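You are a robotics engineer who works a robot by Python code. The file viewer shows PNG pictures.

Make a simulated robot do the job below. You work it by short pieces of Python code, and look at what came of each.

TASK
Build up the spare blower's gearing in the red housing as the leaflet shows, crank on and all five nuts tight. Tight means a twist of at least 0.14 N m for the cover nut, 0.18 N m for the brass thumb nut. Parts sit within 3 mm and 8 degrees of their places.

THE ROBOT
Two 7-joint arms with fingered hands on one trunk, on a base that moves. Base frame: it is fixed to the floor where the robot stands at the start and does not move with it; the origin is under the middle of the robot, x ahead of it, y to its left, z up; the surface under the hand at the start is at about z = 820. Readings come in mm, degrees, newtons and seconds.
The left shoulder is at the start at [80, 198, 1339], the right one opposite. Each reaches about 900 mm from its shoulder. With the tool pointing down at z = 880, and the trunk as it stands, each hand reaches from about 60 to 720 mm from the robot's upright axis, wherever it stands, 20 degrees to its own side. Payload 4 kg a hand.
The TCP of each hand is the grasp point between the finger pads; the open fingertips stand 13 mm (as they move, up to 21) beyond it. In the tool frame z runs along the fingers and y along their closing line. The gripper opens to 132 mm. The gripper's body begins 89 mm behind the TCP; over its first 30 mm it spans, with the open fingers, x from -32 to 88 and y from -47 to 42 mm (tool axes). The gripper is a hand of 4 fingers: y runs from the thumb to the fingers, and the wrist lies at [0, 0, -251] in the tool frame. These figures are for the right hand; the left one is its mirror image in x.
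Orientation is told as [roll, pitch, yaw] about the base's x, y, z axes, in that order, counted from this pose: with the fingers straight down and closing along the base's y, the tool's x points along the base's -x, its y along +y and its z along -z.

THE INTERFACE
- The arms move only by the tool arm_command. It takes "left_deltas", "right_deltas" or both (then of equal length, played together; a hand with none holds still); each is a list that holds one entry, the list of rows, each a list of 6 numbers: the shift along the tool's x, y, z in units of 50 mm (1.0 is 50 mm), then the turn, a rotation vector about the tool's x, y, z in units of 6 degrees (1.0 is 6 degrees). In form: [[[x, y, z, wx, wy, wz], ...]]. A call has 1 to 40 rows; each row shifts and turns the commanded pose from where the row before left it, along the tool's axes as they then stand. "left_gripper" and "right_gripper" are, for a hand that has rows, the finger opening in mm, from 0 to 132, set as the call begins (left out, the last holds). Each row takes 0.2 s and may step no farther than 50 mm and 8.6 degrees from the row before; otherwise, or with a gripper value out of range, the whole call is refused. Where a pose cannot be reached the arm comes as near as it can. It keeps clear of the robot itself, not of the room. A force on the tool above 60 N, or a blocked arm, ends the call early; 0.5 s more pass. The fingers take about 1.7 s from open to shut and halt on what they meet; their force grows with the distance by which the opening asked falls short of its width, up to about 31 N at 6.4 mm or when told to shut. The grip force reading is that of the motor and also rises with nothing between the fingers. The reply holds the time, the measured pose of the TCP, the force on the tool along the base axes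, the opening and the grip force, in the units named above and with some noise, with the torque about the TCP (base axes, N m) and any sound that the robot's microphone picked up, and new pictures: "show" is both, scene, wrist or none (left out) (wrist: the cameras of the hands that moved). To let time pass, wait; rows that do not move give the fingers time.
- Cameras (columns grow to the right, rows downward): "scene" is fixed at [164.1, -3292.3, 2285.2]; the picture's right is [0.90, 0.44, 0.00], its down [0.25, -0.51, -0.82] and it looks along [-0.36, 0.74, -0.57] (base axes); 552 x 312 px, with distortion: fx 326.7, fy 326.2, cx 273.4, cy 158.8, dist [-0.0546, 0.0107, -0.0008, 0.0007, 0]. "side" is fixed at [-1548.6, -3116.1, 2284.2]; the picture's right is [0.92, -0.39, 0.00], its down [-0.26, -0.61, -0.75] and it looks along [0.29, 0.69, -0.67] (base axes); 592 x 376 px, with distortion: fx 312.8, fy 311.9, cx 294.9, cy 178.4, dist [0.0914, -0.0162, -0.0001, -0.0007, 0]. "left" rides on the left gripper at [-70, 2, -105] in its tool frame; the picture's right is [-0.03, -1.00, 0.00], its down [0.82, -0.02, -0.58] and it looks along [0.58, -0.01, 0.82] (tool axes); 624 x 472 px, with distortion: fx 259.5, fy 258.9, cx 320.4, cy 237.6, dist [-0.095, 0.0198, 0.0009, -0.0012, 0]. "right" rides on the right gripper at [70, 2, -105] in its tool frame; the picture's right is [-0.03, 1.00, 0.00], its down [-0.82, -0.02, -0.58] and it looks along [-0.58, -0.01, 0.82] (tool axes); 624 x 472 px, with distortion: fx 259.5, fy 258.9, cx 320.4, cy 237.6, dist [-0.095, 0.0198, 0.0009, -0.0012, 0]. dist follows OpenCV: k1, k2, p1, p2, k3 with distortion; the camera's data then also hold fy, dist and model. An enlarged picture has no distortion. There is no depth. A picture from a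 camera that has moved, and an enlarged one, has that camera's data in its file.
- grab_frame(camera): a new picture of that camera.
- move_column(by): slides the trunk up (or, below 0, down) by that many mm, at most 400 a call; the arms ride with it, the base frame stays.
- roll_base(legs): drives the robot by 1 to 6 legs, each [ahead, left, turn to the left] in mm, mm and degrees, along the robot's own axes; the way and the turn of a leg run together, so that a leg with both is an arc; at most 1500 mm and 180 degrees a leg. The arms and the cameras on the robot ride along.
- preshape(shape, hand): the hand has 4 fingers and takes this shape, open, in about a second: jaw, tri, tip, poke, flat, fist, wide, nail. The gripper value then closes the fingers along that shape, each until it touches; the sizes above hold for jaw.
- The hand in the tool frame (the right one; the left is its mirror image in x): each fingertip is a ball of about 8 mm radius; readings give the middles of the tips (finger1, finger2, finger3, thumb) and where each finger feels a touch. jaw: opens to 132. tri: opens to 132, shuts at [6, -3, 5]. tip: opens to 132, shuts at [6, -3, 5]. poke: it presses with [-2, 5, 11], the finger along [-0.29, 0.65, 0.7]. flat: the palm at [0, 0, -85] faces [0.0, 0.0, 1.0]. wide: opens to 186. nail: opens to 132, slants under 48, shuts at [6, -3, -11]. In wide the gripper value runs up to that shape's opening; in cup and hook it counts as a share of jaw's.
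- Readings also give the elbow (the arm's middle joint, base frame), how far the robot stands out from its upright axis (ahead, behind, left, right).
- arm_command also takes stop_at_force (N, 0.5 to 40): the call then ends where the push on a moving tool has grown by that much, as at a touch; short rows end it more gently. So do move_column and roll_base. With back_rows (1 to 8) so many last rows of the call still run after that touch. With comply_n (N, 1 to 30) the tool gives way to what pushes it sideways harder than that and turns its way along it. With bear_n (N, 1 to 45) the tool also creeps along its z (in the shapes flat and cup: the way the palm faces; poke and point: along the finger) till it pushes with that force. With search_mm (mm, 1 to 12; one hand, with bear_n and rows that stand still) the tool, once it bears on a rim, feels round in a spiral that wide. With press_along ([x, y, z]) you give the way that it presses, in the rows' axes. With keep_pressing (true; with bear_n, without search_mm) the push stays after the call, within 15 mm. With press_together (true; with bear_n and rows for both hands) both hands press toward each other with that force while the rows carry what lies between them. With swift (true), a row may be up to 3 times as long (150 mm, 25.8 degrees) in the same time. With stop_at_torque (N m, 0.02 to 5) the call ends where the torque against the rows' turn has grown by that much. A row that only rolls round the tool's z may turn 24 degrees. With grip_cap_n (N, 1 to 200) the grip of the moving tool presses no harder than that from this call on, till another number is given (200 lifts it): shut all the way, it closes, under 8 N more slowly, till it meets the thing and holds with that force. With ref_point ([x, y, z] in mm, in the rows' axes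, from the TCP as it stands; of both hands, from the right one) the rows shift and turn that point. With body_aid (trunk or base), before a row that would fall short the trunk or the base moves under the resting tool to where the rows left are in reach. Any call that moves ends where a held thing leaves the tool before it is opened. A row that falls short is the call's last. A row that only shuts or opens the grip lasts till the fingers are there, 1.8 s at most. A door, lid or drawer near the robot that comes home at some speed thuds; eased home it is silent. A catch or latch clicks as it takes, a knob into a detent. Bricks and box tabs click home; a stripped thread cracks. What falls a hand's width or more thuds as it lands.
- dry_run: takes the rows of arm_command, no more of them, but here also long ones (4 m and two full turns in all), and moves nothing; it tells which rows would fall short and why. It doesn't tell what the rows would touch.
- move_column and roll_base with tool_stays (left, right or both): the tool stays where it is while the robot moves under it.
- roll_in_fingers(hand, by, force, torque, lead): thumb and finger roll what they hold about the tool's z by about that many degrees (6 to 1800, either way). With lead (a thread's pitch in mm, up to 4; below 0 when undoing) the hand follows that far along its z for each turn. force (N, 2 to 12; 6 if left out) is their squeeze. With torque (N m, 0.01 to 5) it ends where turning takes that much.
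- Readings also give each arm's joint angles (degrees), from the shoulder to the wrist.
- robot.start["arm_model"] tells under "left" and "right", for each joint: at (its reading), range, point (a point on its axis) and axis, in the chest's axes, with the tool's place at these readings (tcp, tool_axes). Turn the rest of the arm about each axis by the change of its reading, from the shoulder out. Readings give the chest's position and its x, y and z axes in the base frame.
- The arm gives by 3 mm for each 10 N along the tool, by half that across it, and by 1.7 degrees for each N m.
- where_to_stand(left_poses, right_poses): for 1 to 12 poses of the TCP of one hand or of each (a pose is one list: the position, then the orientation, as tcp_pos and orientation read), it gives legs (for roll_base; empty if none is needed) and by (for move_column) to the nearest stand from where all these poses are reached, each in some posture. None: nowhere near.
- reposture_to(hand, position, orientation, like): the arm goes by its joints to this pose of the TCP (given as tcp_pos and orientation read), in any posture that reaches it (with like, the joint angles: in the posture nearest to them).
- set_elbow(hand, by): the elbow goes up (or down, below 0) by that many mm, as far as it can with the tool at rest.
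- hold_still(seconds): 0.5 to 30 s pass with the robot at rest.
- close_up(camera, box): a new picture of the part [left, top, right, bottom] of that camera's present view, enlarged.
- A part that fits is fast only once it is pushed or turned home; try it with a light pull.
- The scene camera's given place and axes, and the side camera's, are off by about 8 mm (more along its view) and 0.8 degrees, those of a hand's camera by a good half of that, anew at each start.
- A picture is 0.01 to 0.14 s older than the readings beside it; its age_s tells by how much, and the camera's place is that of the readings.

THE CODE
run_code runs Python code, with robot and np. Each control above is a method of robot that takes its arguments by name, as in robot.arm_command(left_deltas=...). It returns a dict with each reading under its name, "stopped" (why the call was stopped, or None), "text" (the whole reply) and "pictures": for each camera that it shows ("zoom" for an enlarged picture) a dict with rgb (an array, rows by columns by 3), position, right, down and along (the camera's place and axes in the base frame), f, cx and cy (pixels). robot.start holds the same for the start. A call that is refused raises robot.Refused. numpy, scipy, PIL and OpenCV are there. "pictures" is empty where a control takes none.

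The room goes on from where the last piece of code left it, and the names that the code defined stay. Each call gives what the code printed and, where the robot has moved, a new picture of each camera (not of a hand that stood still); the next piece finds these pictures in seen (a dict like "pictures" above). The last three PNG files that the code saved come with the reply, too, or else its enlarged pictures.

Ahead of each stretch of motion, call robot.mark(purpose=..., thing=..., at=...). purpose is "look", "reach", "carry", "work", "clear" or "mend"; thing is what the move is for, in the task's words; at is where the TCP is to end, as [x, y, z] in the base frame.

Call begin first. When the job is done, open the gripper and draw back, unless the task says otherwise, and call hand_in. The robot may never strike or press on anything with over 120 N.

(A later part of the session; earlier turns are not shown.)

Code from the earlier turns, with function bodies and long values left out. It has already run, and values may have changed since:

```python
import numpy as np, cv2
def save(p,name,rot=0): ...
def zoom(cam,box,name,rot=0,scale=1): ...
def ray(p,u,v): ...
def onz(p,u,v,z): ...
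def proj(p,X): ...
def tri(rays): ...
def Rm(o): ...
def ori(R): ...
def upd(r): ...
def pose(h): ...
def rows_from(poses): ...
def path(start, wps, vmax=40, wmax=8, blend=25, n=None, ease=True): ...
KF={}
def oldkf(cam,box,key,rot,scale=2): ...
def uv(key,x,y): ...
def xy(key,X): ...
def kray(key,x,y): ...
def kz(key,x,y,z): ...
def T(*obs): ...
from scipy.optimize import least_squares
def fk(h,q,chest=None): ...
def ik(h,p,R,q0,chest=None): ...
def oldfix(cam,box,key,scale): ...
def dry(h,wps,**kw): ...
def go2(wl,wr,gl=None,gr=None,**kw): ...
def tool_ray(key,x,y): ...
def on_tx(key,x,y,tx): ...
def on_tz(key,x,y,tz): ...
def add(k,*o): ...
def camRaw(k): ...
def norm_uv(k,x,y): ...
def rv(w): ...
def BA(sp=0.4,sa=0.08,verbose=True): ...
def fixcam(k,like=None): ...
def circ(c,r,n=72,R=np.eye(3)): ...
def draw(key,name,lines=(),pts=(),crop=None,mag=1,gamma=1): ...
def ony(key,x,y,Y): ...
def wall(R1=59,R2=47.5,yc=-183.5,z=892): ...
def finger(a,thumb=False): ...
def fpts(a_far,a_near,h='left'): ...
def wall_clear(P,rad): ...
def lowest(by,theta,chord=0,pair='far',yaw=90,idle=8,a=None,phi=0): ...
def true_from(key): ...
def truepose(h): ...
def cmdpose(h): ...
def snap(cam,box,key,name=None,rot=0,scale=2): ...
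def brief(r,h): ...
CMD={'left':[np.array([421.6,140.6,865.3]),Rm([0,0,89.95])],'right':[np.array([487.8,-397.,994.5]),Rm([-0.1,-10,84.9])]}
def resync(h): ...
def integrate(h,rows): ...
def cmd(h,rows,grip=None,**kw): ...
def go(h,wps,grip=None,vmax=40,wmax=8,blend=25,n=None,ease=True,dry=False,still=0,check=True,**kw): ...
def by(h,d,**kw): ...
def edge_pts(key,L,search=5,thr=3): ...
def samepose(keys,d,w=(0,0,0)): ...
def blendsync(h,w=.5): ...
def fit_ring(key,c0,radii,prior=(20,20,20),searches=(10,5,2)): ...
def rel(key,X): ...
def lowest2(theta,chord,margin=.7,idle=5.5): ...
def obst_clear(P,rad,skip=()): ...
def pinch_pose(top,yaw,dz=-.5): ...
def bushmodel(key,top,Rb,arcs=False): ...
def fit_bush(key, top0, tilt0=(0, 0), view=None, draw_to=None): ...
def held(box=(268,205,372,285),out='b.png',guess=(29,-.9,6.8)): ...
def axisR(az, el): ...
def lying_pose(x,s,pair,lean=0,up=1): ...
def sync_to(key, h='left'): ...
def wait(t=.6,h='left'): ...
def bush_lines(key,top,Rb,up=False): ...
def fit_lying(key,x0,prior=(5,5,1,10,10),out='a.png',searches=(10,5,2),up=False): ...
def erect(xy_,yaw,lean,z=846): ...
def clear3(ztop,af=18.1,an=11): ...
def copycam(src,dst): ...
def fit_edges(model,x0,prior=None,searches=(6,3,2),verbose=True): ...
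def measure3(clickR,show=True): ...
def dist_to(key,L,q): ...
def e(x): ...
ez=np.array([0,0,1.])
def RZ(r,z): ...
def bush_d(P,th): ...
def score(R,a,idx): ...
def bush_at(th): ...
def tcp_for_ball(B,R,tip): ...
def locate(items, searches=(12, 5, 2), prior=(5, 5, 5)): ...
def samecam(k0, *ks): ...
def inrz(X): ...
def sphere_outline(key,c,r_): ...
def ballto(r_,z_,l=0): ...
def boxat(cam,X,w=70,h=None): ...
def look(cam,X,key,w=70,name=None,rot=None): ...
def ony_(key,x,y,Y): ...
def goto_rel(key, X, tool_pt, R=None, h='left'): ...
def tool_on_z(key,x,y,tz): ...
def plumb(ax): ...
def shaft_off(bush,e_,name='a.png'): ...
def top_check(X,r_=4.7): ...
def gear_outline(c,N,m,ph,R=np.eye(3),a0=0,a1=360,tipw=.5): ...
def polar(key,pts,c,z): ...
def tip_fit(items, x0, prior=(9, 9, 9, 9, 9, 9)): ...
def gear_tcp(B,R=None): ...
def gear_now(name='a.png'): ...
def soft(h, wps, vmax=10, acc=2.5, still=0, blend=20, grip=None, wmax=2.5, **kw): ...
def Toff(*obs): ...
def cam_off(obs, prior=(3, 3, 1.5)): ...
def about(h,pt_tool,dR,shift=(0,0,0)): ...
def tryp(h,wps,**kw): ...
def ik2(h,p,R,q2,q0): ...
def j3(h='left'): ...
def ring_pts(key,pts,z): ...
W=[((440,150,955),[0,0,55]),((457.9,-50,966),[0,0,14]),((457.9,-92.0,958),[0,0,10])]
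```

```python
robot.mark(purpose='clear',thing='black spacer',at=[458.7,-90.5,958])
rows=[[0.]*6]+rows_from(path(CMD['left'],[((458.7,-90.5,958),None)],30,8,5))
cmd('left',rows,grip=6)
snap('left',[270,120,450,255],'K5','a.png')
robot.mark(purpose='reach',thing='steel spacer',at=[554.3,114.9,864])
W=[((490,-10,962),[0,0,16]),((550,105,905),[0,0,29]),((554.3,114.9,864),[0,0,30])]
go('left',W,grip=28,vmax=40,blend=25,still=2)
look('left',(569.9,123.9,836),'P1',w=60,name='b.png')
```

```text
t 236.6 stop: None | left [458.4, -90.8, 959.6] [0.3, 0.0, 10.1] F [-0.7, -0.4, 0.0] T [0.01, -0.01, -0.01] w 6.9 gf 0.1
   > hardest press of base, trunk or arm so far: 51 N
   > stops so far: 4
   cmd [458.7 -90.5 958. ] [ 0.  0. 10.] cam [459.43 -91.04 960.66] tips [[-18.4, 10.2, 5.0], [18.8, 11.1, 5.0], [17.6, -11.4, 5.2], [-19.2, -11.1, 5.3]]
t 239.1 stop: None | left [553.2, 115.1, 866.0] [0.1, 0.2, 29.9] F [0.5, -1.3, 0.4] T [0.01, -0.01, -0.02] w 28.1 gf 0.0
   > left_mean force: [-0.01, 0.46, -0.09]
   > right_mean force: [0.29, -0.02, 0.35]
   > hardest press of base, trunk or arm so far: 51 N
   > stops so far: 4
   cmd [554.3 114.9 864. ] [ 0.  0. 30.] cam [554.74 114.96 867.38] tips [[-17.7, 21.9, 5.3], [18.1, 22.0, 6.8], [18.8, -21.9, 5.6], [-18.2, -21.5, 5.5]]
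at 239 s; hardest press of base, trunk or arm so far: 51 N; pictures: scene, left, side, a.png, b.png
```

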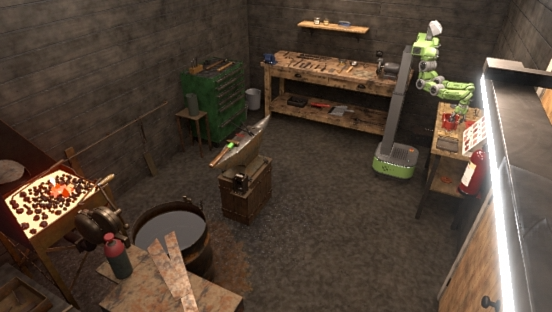

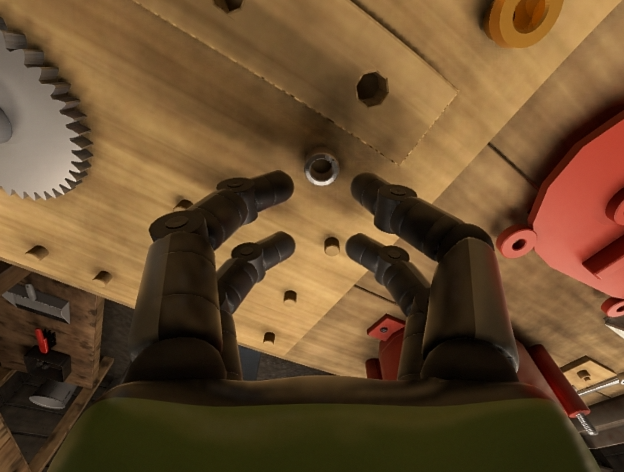

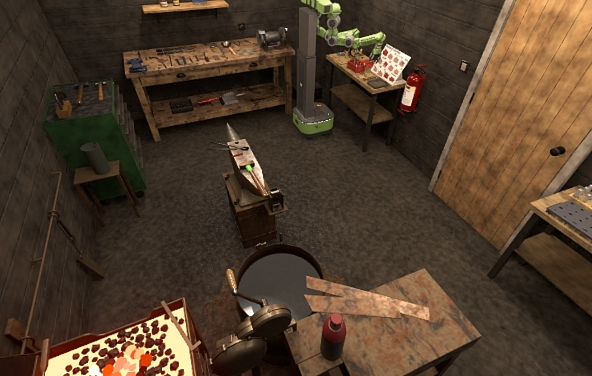

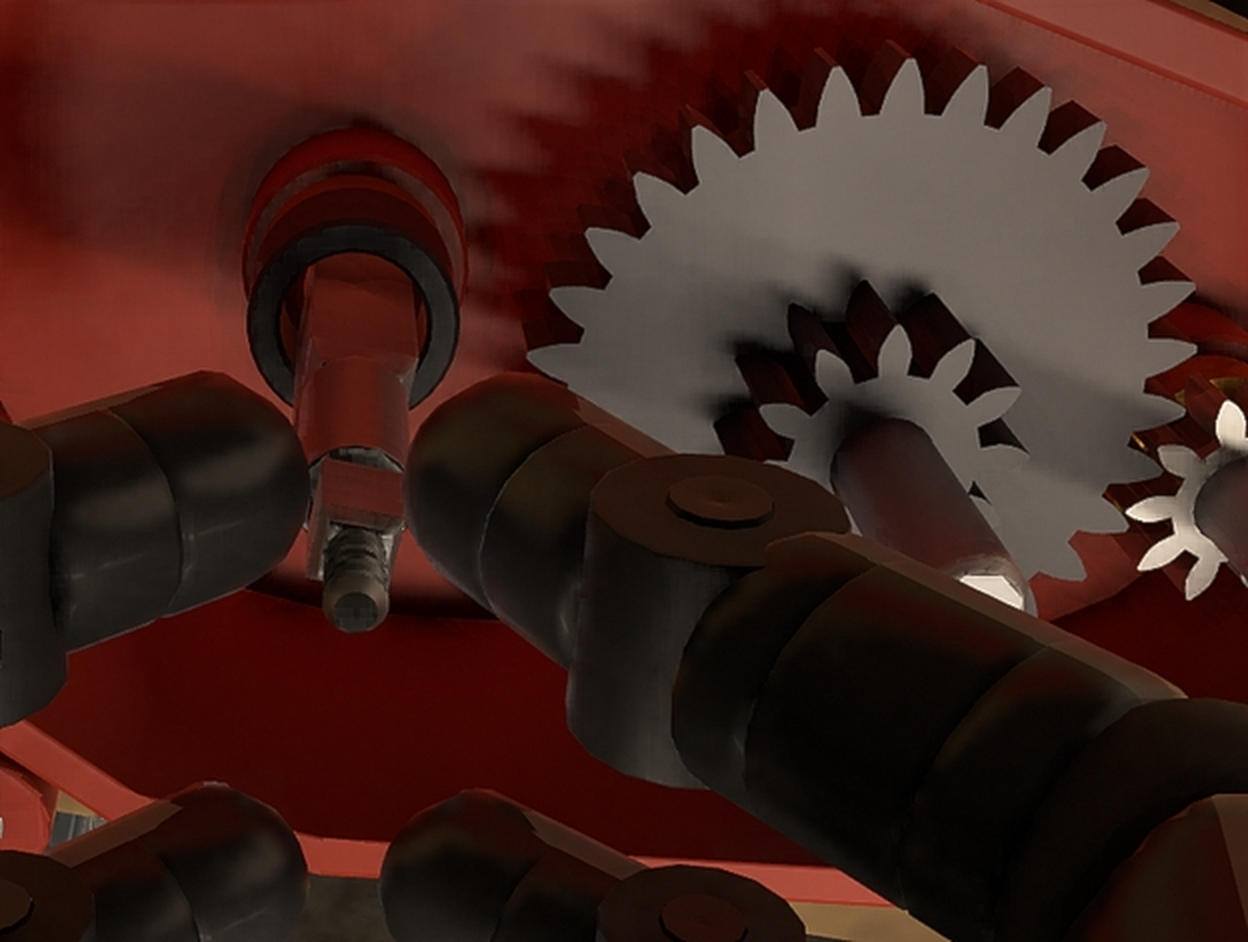

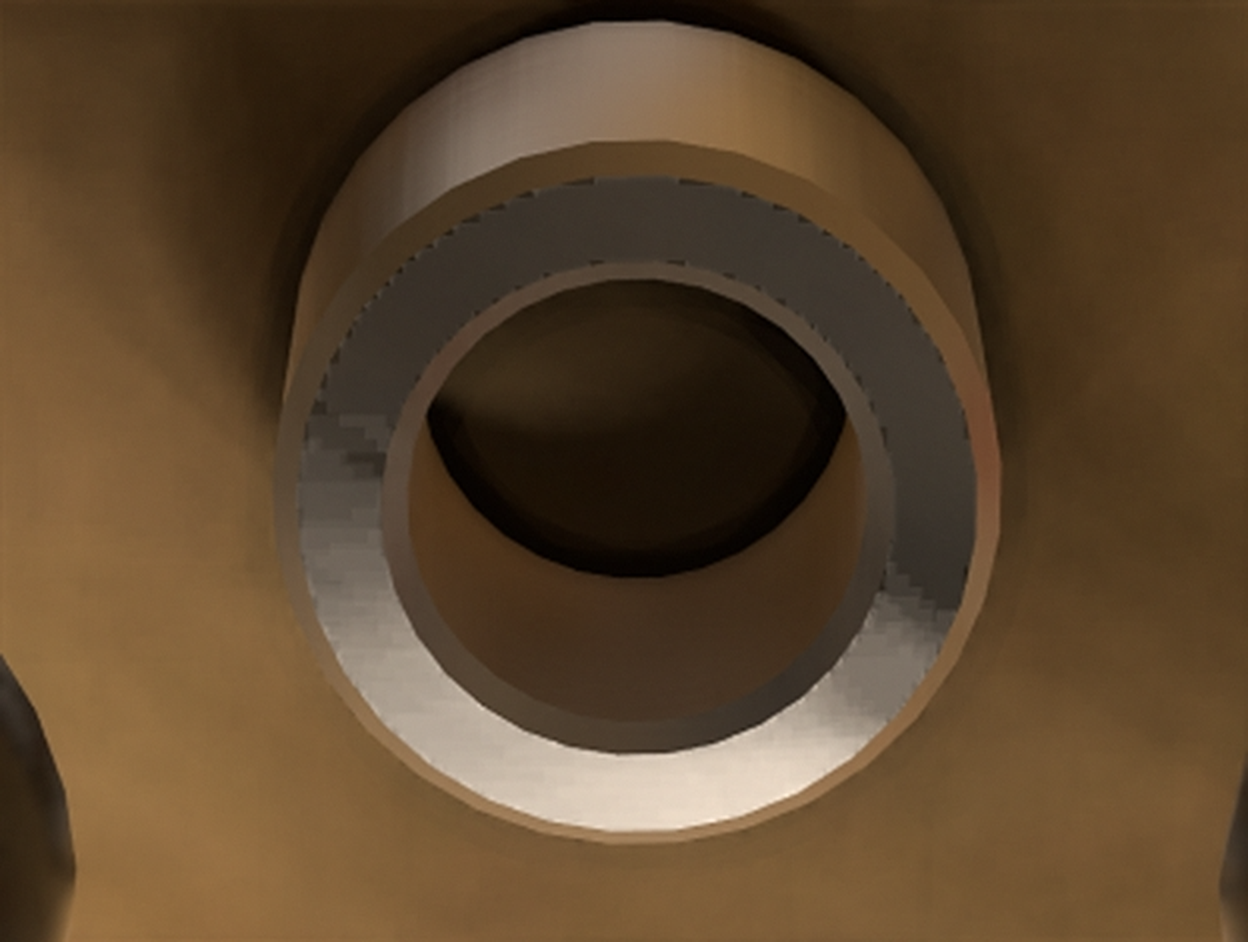

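```python
for z in (838.4,839.4,840.4):
    o=ring_pts('P1',[(298,490),(635,177),(977,490),(635,830),(400,268),(875,268),(400,740),(878,738)],z)
    i=ring_pts('P1',[(382,495),(635,260),(895,500),(635,753),(455,325),(820,325),(450,670),(825,672)],z)
    print(z,o,i)
print('outer',ring_pts('P1',[(275,490),(635,140),(1001,490),(635,843)],838.7))
print('bottom bore',ring_pts('P1',[(430,415),(500,530),(635,577),(770,533),(845,420)],828.6))
print('bottom outer',ring_pts('P1',[(635,20),(455,72),(820,72),(330,205),(945,210)],828.6))
cb=fit_ring('K5',np.array([457.9,-92.4,868.7]),(12.16,9.38),prior=(3,3,3),searches=(8,4,2))
draw('K5','a.png',[circ(cb,12.16),circ(cb,9.38)],gamma=.7)
polar('K5',[(897,323),(971,338),(1019,387),(1028,450),(820,348),(760,408)],np.array([457.9,-157.8,879.3]),879.3)
x=tip_fit([('K5',np.array([(897,323),(971,338),(1019,387),(820,348),(760,408)]),17.5,12,15,0),('K5',np.array([(527,355),(549,292),(585,232),(634,175),(694,127),(762,89),(835,66),(910,58),(982,66),(1048,88),(1104,124),(1149,170),(1180,226),(1196,287),(1197,350)]),42.5,32,0,-15.8)],np.array([457.9,-157.8,879.3,0,0,0.]))
```

```text
838.4 (array([570.13, 123.87,   9.37]), np.float64(0.06530663421854932)) (array([570.27, 123.94,   7.08]), np.float64(0.10956828707905686))
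839.4 (array([570.46, 124.09,   9.31]), np.float64(0.06484022125554922)) (array([570.61, 124.16,   7.03]), np.float64(0.10878576216453517))
840.4 (array([570.79, 124.3 ,   9.24]), np.float64(0.0643738083234453)) (array([570.94, 124.37,   6.98]), np.float64(0.10800323728135552))
outer (array([570.49, 124.09,   9.98]), np.float64(0.024825074518540546))
bottom bore (array([570.54, 124.02,   6.19]), np.float64(0.02687808386521784))
bottom outer (array([570.64, 124.16,   9.93]), np.float64(0.012461759861944088))
   fit [459.68 -91.84 873.23] inliers 59 / 110
17.9 19.2 | 17.2 -10.4 | 16.6 -41.3 | 16.2 -70.7 | 18.3 47.4 | 18.3 76.9 | 
   fit [ 457.81 -156.78  879.32   -0.68    0.85    0.65] rms px 0.8
at 239 s; hardest press of base, trunk or arm so far: 51 N; pictures: a.png
```

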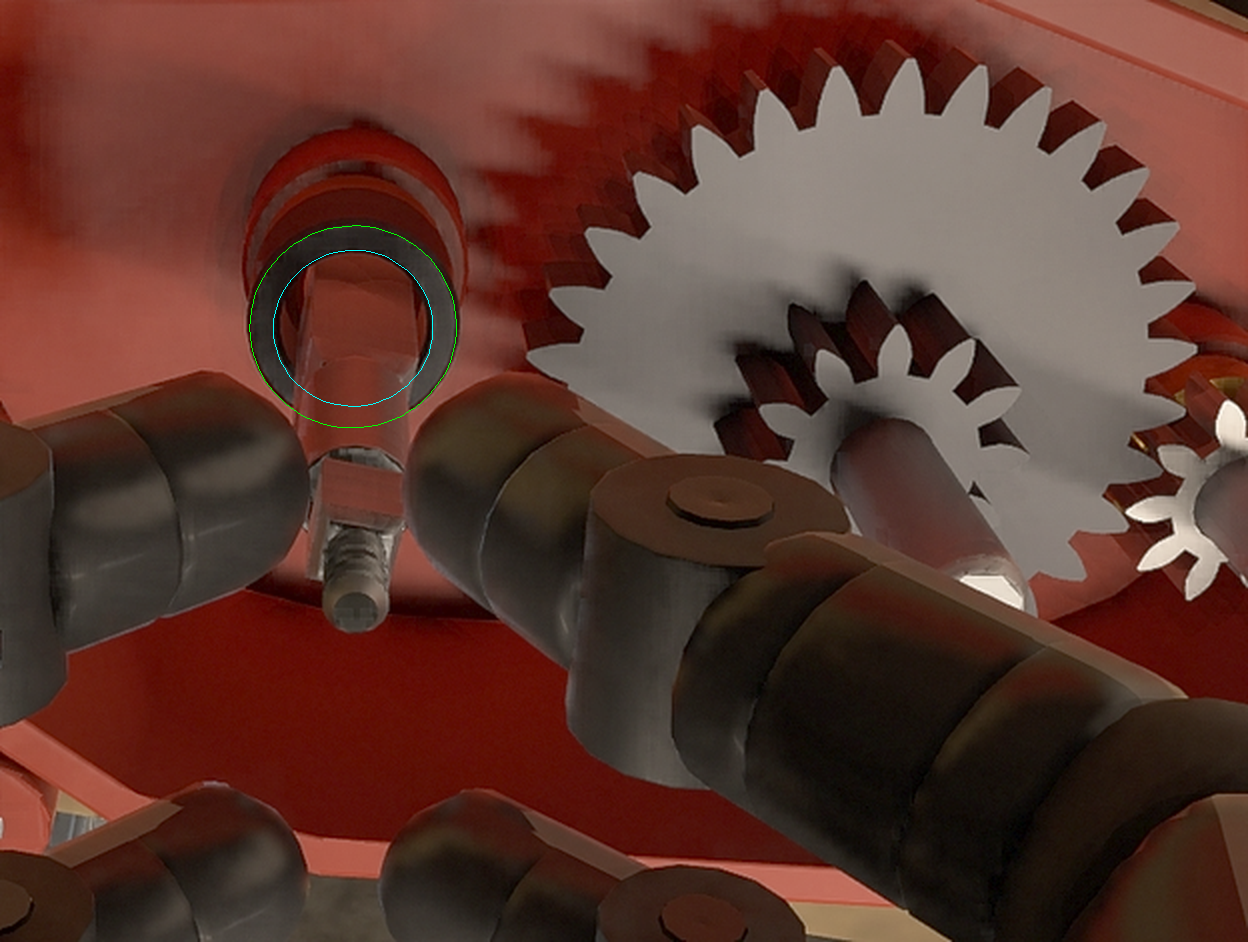

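```python
cs=np.array([570.5,124.1,839.4])
tgt=goto_rel('P1',np.r_[cs[:2],837.3],(-18.2,0.3,5));print(tgt)
go('left',[(tgt,None)],vmax=8,grip=23,stop_at_force=3,still=1)
snap('left',[275,140,365,230],'P2','a.png');pp,RR=KF['P2']['tcp']
c2=fit_ring('P2',cs,(9.31,7.03),prior=(3,3,.1),searches=(20,6,2));print(RR.T@(c2-pp))
draw('P2','a.png',[circ(c2,9.31),circ(c2,7.03)],gamma=.7)
```

```text
[554.45 114.68 838.92]
t 241.1 stop: stopped in row 6 (left hand): the force on the tool changed by as much as was asked; the commanded pose now lies on the row's line, as far along as the tool got | left [555.2, 114.3, 841.9] [0.1, 0.2, 29.9] F [-0.1, 1.4, -0.1] T [0.02, -0.01, 0.01] w 22.4 gf 0.0
   > hardest press of base, trunk or arm so far: 51 N
   > stops so far: 4
   > stopped in row 6 (left hand): the force on the tool changed by as much as was asked; the commanded pose now lies on the row's line, as far along as the tool got
   resynced
   cmd [555.41 114.07 842.28] [ 0.1  0.2 29.9] cam [555.89 113.52 843.16] tips [[-18.0, 18.8, 4.8], [18.1, 19.9, 5.0], [18.0, -18.8, 5.0], [-18.4, -18.9, 5.2]]
   fit [571.21 124.02 839.11] inliers 112 / 131
[-18.52   1.46   4.04]
at 241 s; hardest press of base, trunk or arm so far: 51 N; pictures: scene, left, side, a.png
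```

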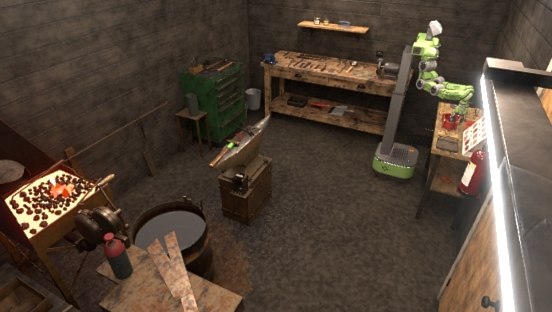

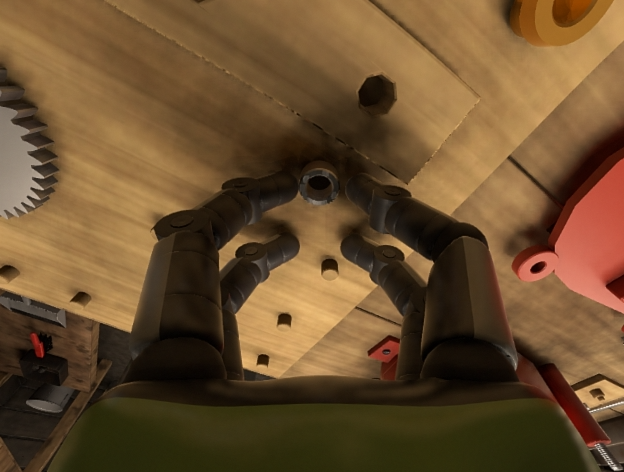

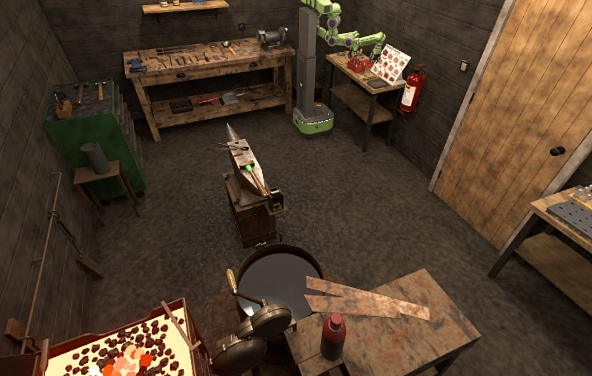

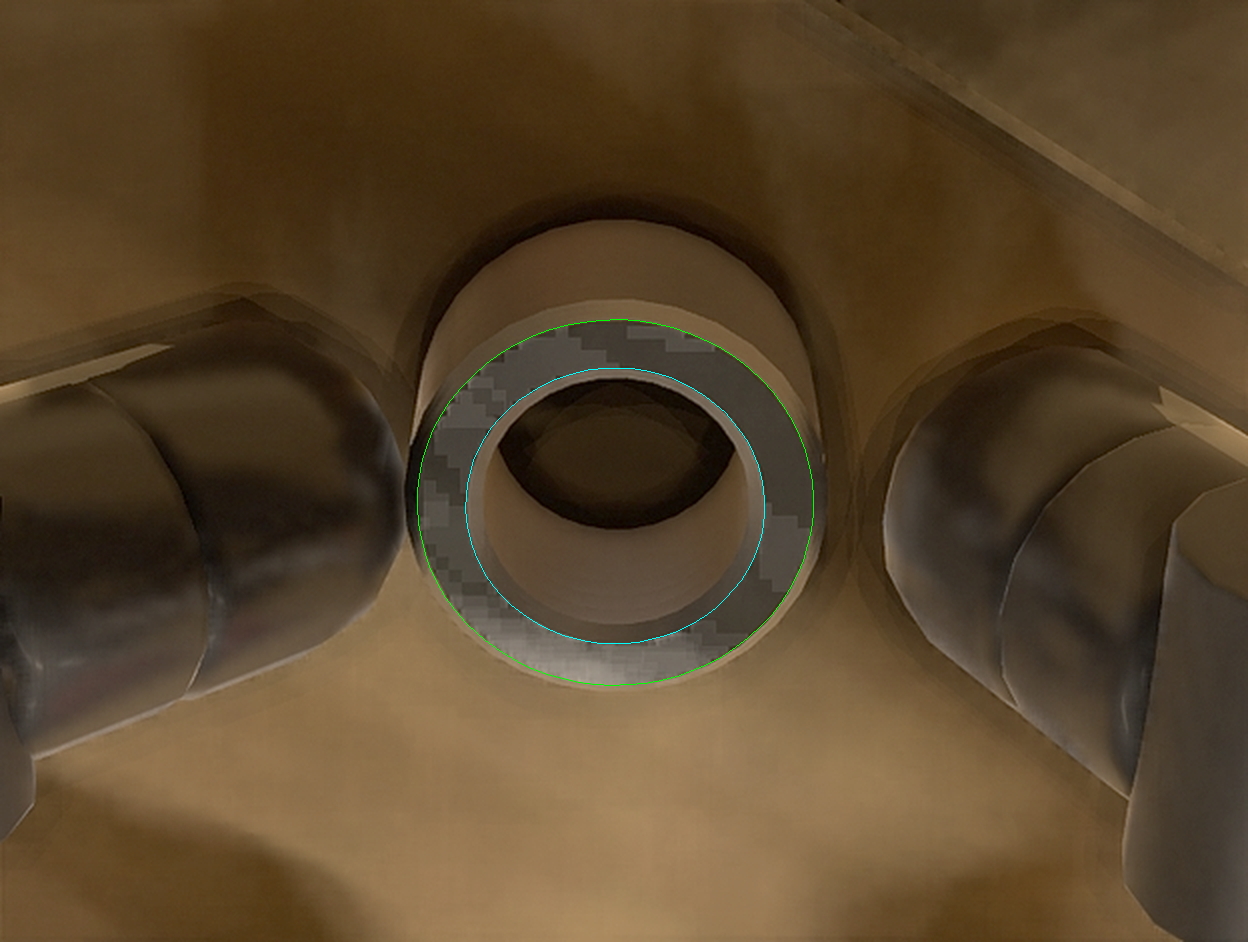

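```python
cmd('left',[[0.]*6]*3,grip=0,grip_cap_n=6,bear_n=3)
snap('left',[275,140,365,230],'P2','a.png');pp,RR=KF['P2']['tcp']
c2=fit_ring('P2',c2,(9.31,7.03),prior=(3,3,1),searches=(20,6,2));print(RR.T@(c2-pp))
draw('P2','a.png',[circ(c2,9.31),circ(c2,7.03)],gamma=.7)
```

```text
t 242.7 stop: None | left [552.9, 112.6, 841.2] [0.1, 0.1, 29.9] F [-0.3, 0.8, 2.3] T [0.04, -0.03, 0.02] w 9.2 gf 5.4
   > left_mean force: [0.3, 0.35, 2.74]
   > left_touch: [[-18.9, 13.1, 7.2], -, -, [-20.3, -9.5, 7.0]]
   > right_mean force: [0.09, -0.16, -0.04]
   > hardest press of base, trunk or arm so far: 51 N
   > stops so far: 4
   resynced
   cmd [553.67 112.94 841.45] [ 0.1  0.1 29.9] cam [555.48 113.74 842.04] tips [[-17.3, 17.3, 5.3], [17.9, 5.3, 3.2], [17.8, -6.6, 4.2], [-17.7, -12.4, 4.7]]
   fit [571.16 125.09 838.3 ] inliers 99 / 117
[-19.24   2.     3.81]
at 243 s; hardest press of base, trunk or arm so far: 51 N; pictures: scene, left, side, a.png
```

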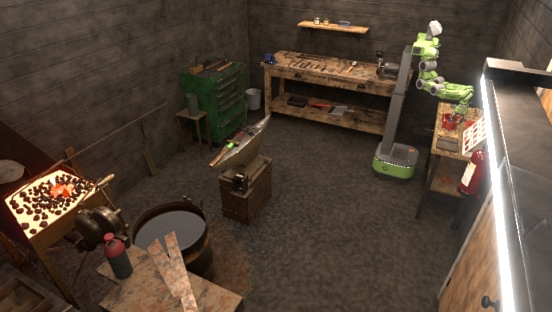

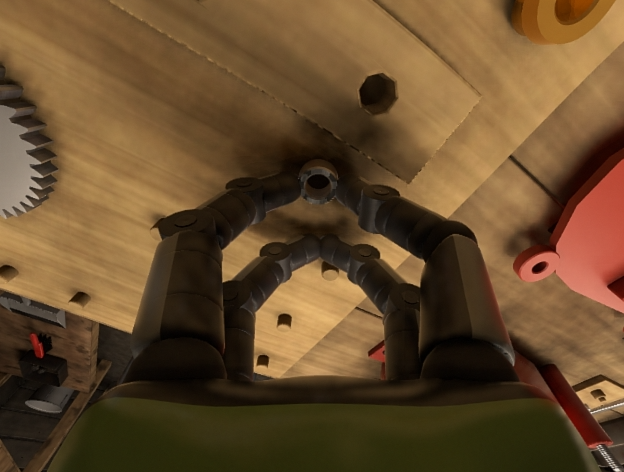

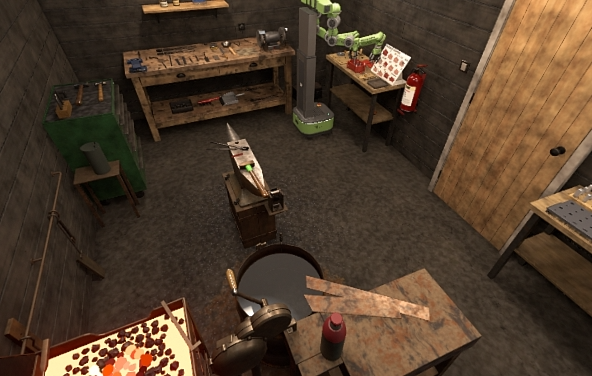

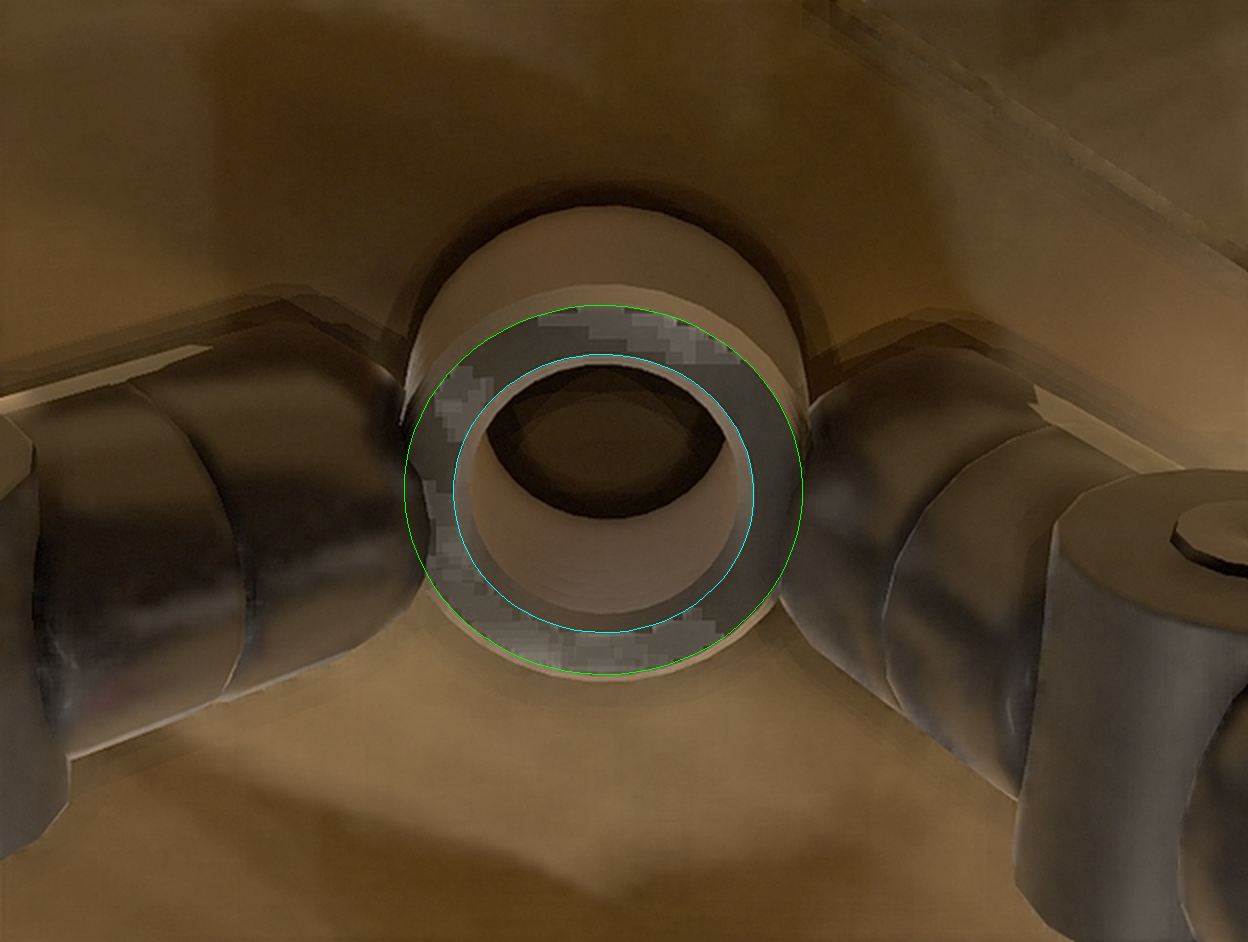

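```python
robot.mark(purpose='carry',thing='steel spacer',at=[457.9,-176,894])
by('left',(0,0,26),vmax=8)
snap('left',[275,140,365,230],'P3','a.png');pp,RR=KF['P3']['tcp']
def sp_model(key):
    def m(x):
        Rg=rv([x[3],x[4],0]);ax=Rg@ez
        return [(key,circ(x[:3],9.31,R=Rg)),(key,circ(x[:3],7.03,R=Rg)),(key,circ(x[:3]-ax*10.8,6.2,R=Rg)[42+5-15:42+5+12]),(key,np.r_[circ(x[:3]-ax*10.8,9.95,R=Rg)[70:72],circ(x[:3]-ax*10.8,9.95,R=Rg)[:15]])]
    return m
c3=fit_ring('P3',pp+RR@np.array([-19.2,2,3.8]),(9.31,7.03),prior=(3,3,1),searches=(20,6,2));print(RR.T@(c3-pp))
x=fit_edges(sp_model('P3'),np.r_[c3,0,0],(2,2,1,10,10),(10,4,2));print(RR.T@(x[:3]-pp))
draw('P3','a.png',[L for k,L in sp_model('P3')(x)],gamma=.7)
```

```text
t 244.0 stop: None | left [555.2, 114.3, 868.3] [0.0, 0.2, 29.9] F [-0.9, 0.1, -0.9] T [0.0, -0.01, -0.05] w 8.1 gf 3.6
   > left_touch: [[-19.0, 11.9, 5.3], -, -, [-19.5, -7.8, 4.9]]
   > hardest press of base, trunk or arm so far: 51 N
   > stops so far: 4
   cmd [553.67 112.94 867.45] [ 0.1  0.1 29.9] cam [555.83 115.63 867.2 ] tips [[-18.4, 17.9, 4.4], [17.7, 6.5, 5.0], [17.5, -6.7, 4.7], [-18.0, -14.3, 5.4]]
   fit [571.56 126.87 862.95] inliers 97 / 121
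[-19.24   1.85   4.29]
   fit [571.73 126.98 863.35  -0.65  -0.63] inliers 131 / 169
[-19.44   1.86   3.88]
at 244 s; hardest press of base, trunk or arm so far: 51 N; pictures: scene, left, side, a.png
```

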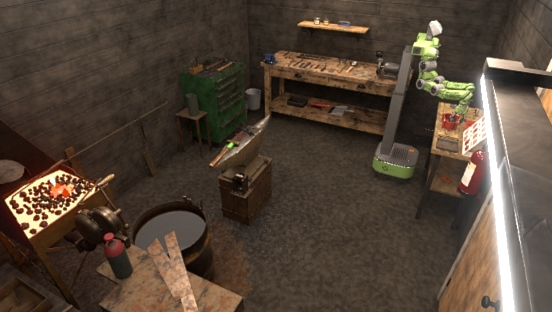

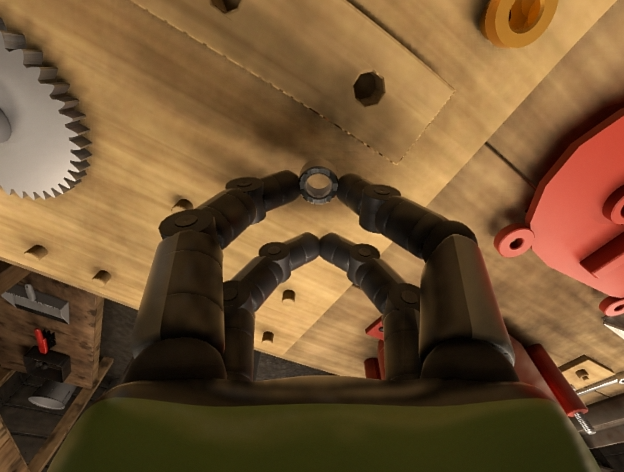

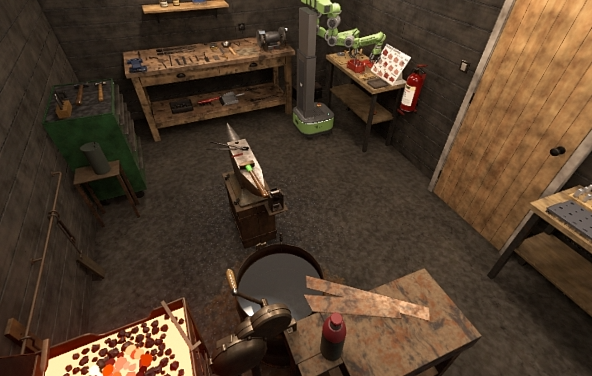

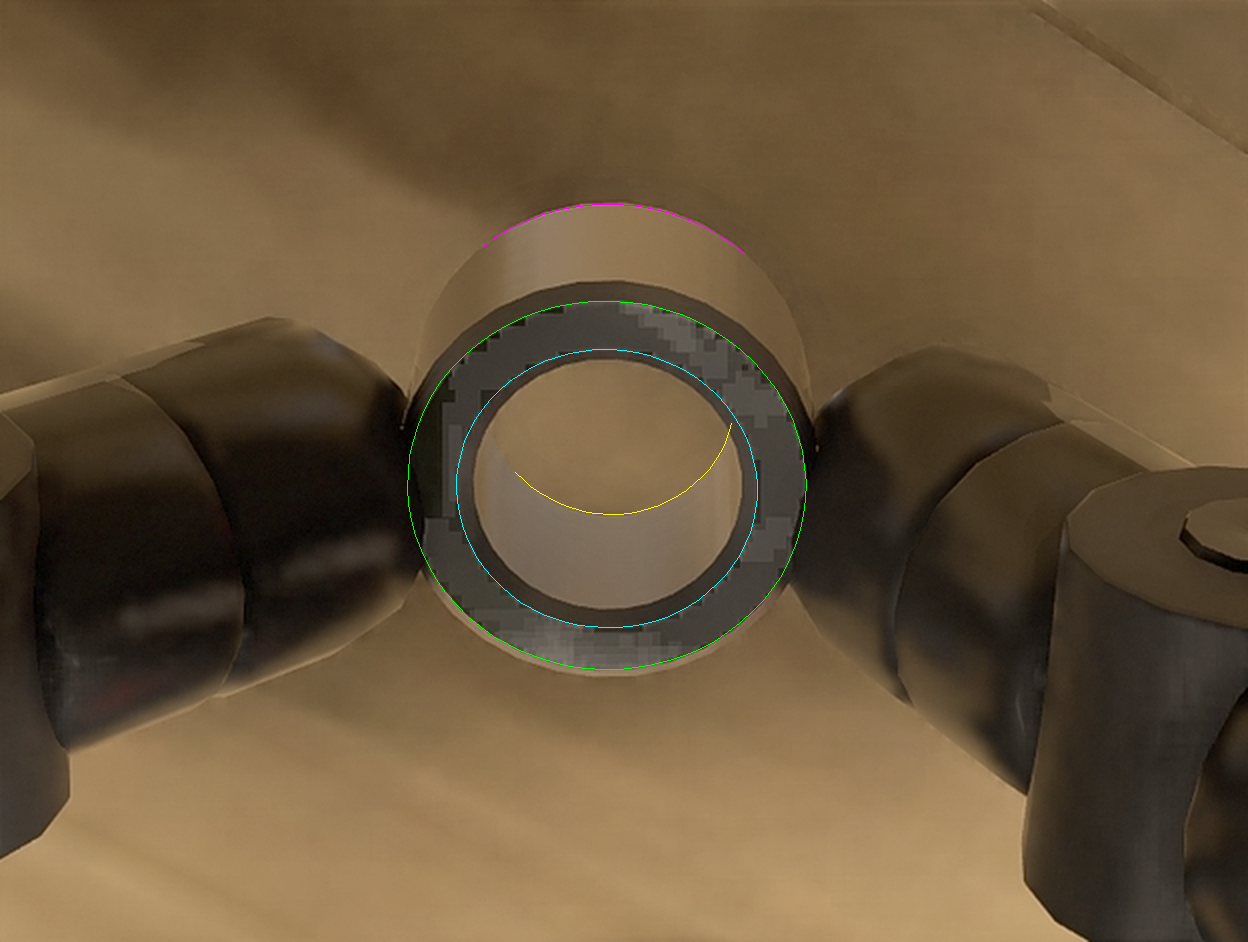

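```python
sp_t=RR.T@(x[:3]-pp)
R9=Rm([0,0,90]);tp=np.array([458.2,-157.4,917.1+3+11.4])-R9@sp_t;print(tp)
W=[((540,60,935),[0,0,40]),((490,-90,964),[0,0,75]),((462,-170,955),[0,0,89]),(tp,[0,0,90])]
soft('left',W,vmax=28,acc=6,wmax=6,blend=22,still=2)
snap('left',[275,135,365,225],'P4','a.png');pp,RR=KF['P4']['tcp']
look('right',(457.9,-157,922),'R5',w=45,name='b.png')
c3=fit_ring('P4',pp+RR@sp_t,(9.31,7.03),prior=(3,3,1),searches=(20,6,2));print(RR.T@(c3-pp))
```

```text
[ 460.06 -176.84  935.38]
t 248.0 stop: None | left [461.0, -175.3, 936.6] [0.1, -0.1, 89.9] F [-0.4, -0.2, -0.5] T [0.0, 0.01, -0.02] w 6.6 gf 2.8
   > left_mean force: [0.13, -0.53, -0.5]
   > left_touch: [[-19.0, 12.0, 5.7], -, -, [-19.5, -8.3, 6.0]]
   > right_mean force: [0.55, -0.3, -0.02]
   > hardest press of base, trunk or arm so far: 51 N
   > stops so far: 4
   cmd [ 460.06 -176.84  935.38] [ 0.  0. 90.] cam [ 460.07 -176.59  935.2 ] tips [[-18.5, 18.3, 5.6], [17.7, 6.5, 5.0], [17.5, -6.7, 4.7], [-18.1, -14.3, 5.7]]
   fit [ 457.8  -156.93  930.87] inliers 107 / 136
[-19.66   2.22   4.36]
at 248 s; hardest press of base, trunk or arm so far: 51 N; pictures: scene, left, side, a.png, b.png
```

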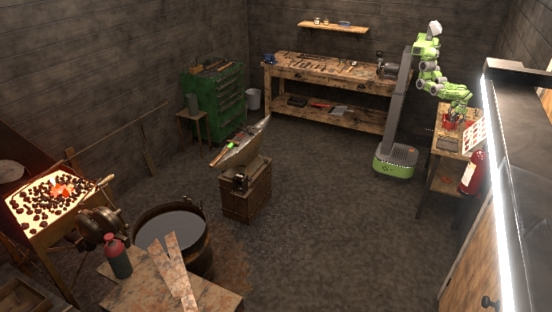

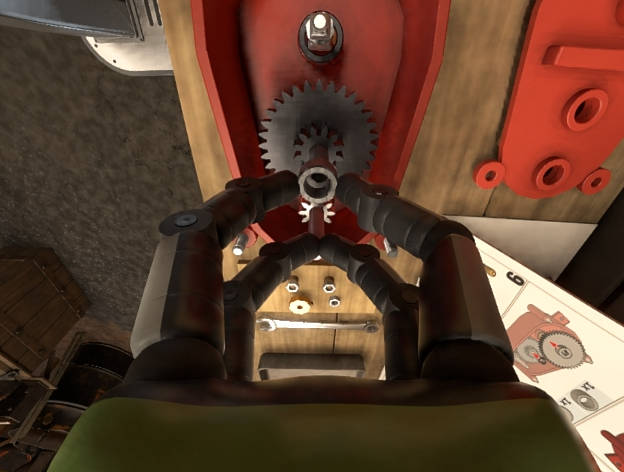

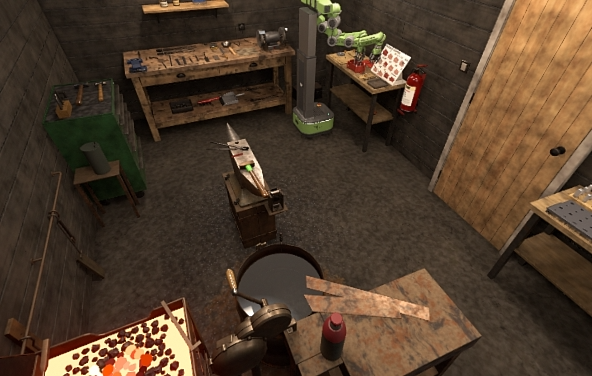

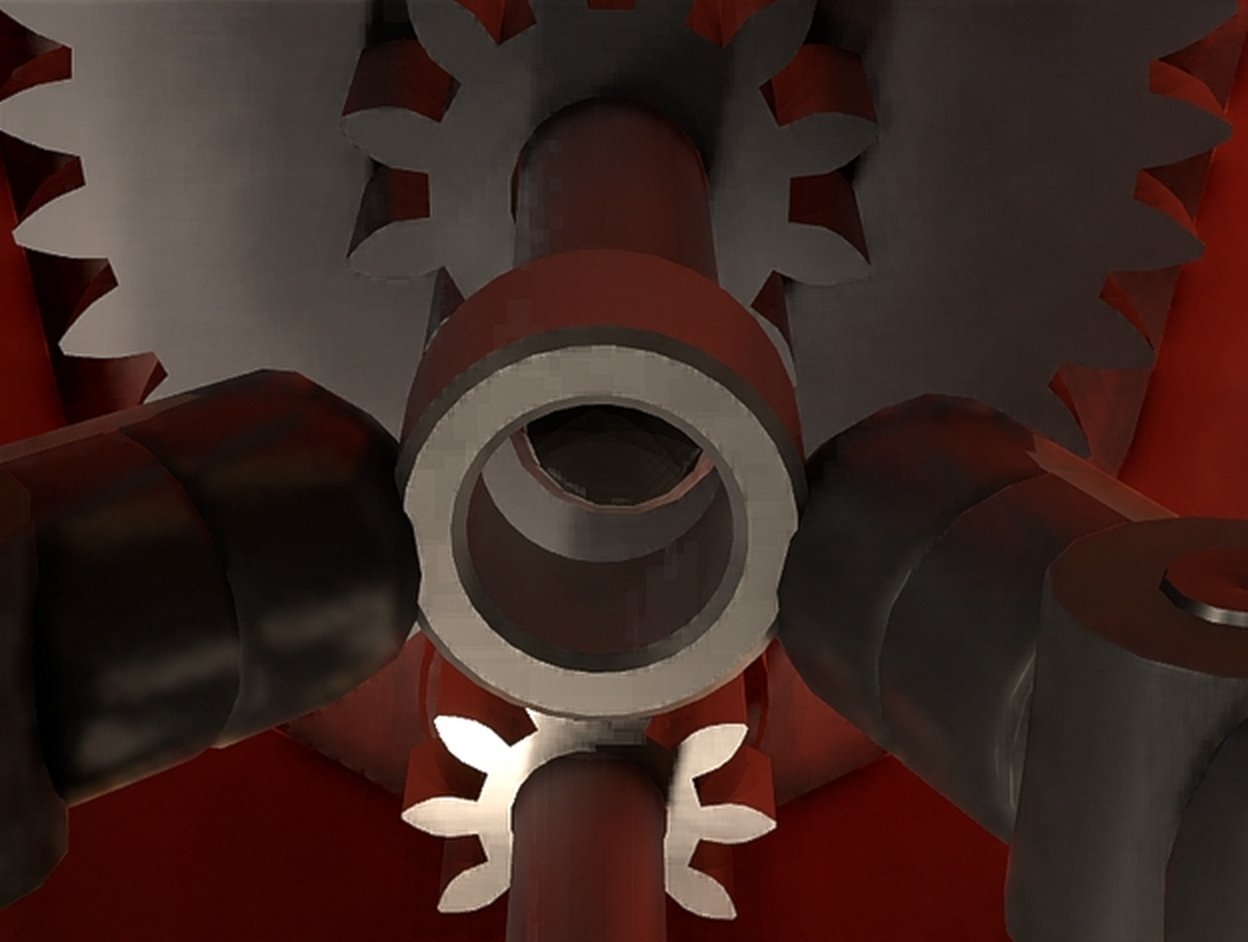

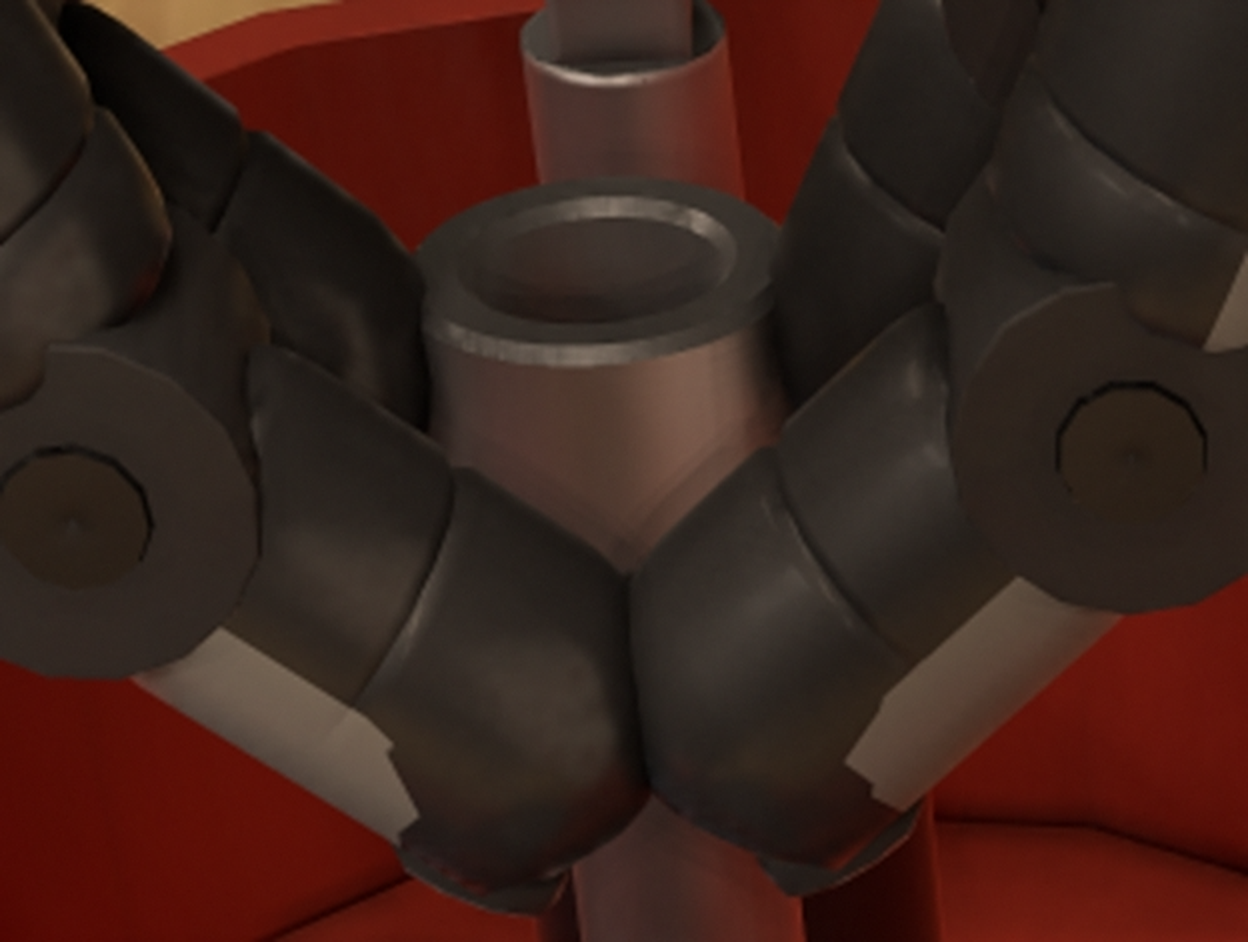

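```python
def cen(key,pts,z,r_):
    P=np.array([kz(key,*q,z) for q in pts])[:,:2]
    s=least_squares(lambda x:np.linalg.norm(P-x,axis=1)-r_,KF[key]['tcp'][0][:2]*0+c3[:2]);return s.x,np.abs(s.fun).max().round(2)
draw('P4','a.png',[],crop=(430,330,800,700),mag=3,gamma=.7)
print('shaft',cen('P4',[(526,430),(545,468),(580,495),(615,505),(655,498),(685,475),(700,453)],917.1,4.7))
print('shaft',cen('P4',[(514,432),(530,470),(570,501),(612,512),(670,503),(715,466)],915.7,6.0))
print('spacer bottom',cen('P4',[(482,480),(505,518),(545,547),(605,561),(680,540),(722,485)],c3[2]-10.8,6.2),c3)
```

```text
shaft (array([ 458.68, -156.61]), np.float64(0.08))
shaft (array([ 458.95, -156.4 ]), np.float64(0.15))
spacer bottom (array([ 457.96, -157.07]), np.float64(0.17)) [ 457.8  -156.93  930.87]
at 248 s; hardest press of base, trunk or arm so far: 51 N; pictures: a.png
```

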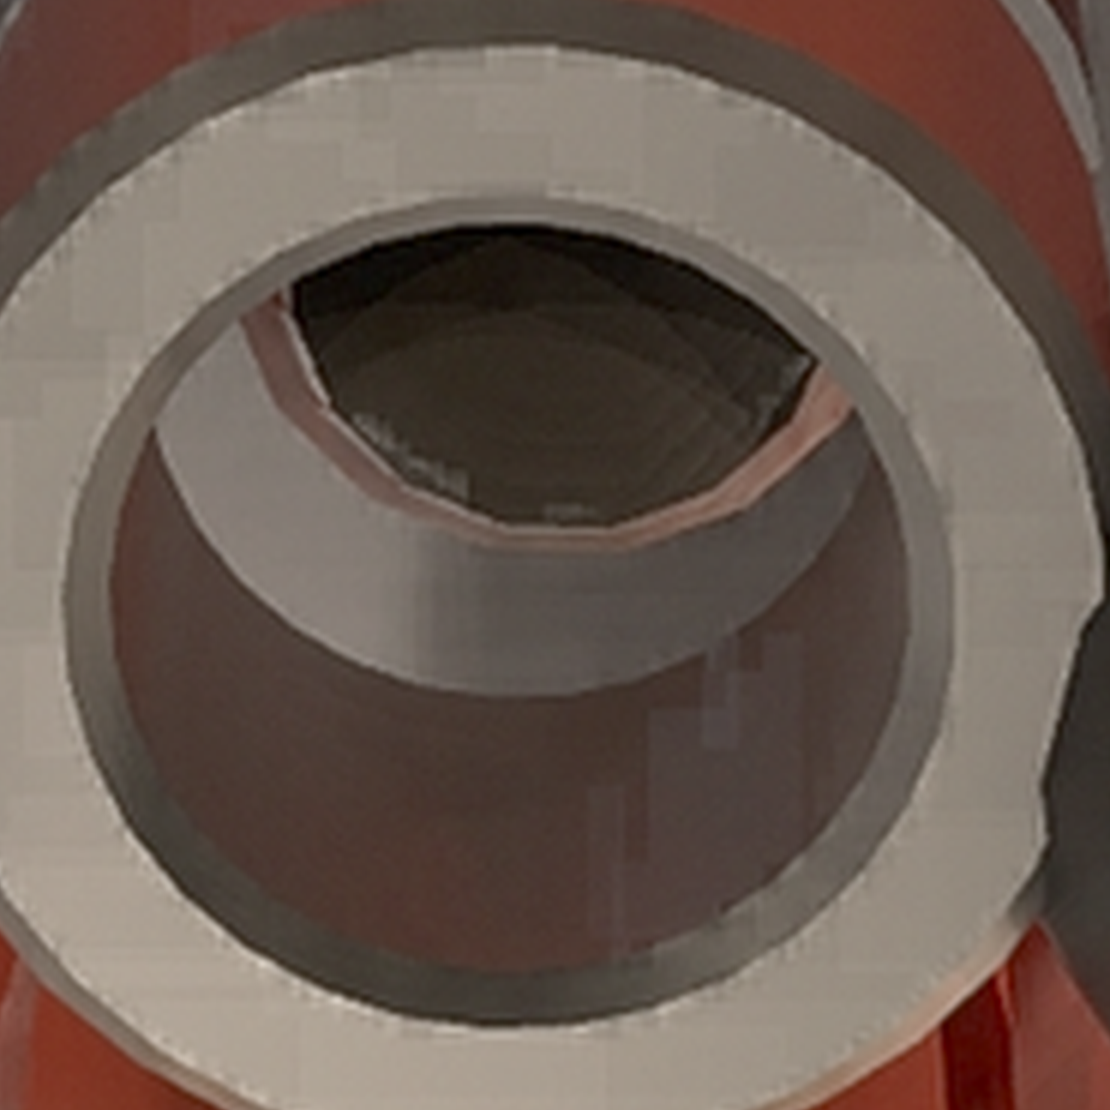

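```python
p0=CMD['left'][0].copy()
go('left',[(p0+[.9,.5,-2.5],None),(p0+[.9,.5,-13],None)],vmax=3.5,blend=1,stop_at_force=3)
snap('left',[275,135,365,225],'P4','a.png');pp,RR=KF['P4']['tcp']
c3=fit_ring('P4',pp+RR@sp_t,(9.31,7.03),prior=(3,3,1),searches=(20,6,2));print(RR.T@(c3-pp))
```

```text
t 249.5 stop: None | left [462.0, -176.4, 922.8] [0.1, -0.1, 89.9] F [-0.5, -0.5, -1.0] T [0.02, -0.01, 0.01] w 6.6 gf 3.2
   > left_touch: [[-18.7, 11.6, 5.7], -, -, [-18.8, -8.1, 6.3]]
   > hardest press of base, trunk or arm so far: 51 N
   > stops so far: 4
   cmd [ 460.96 -176.34  922.38] [ 0.  0. 90.] cam [ 461.12 -174.61  921.73] tips [[-18.5, 18.3, 5.6], [17.7, 6.5, 5.0], [17.5, -6.7, 4.7], [-18.1, -14.3, 5.7]]
   fit [ 458.98 -154.83  917.59] inliers 105 / 137
[-19.77   2.13   4.21]
at 250 s; hardest press of base, trunk or arm so far: 51 N; pictures: scene, left, side, a.png
```

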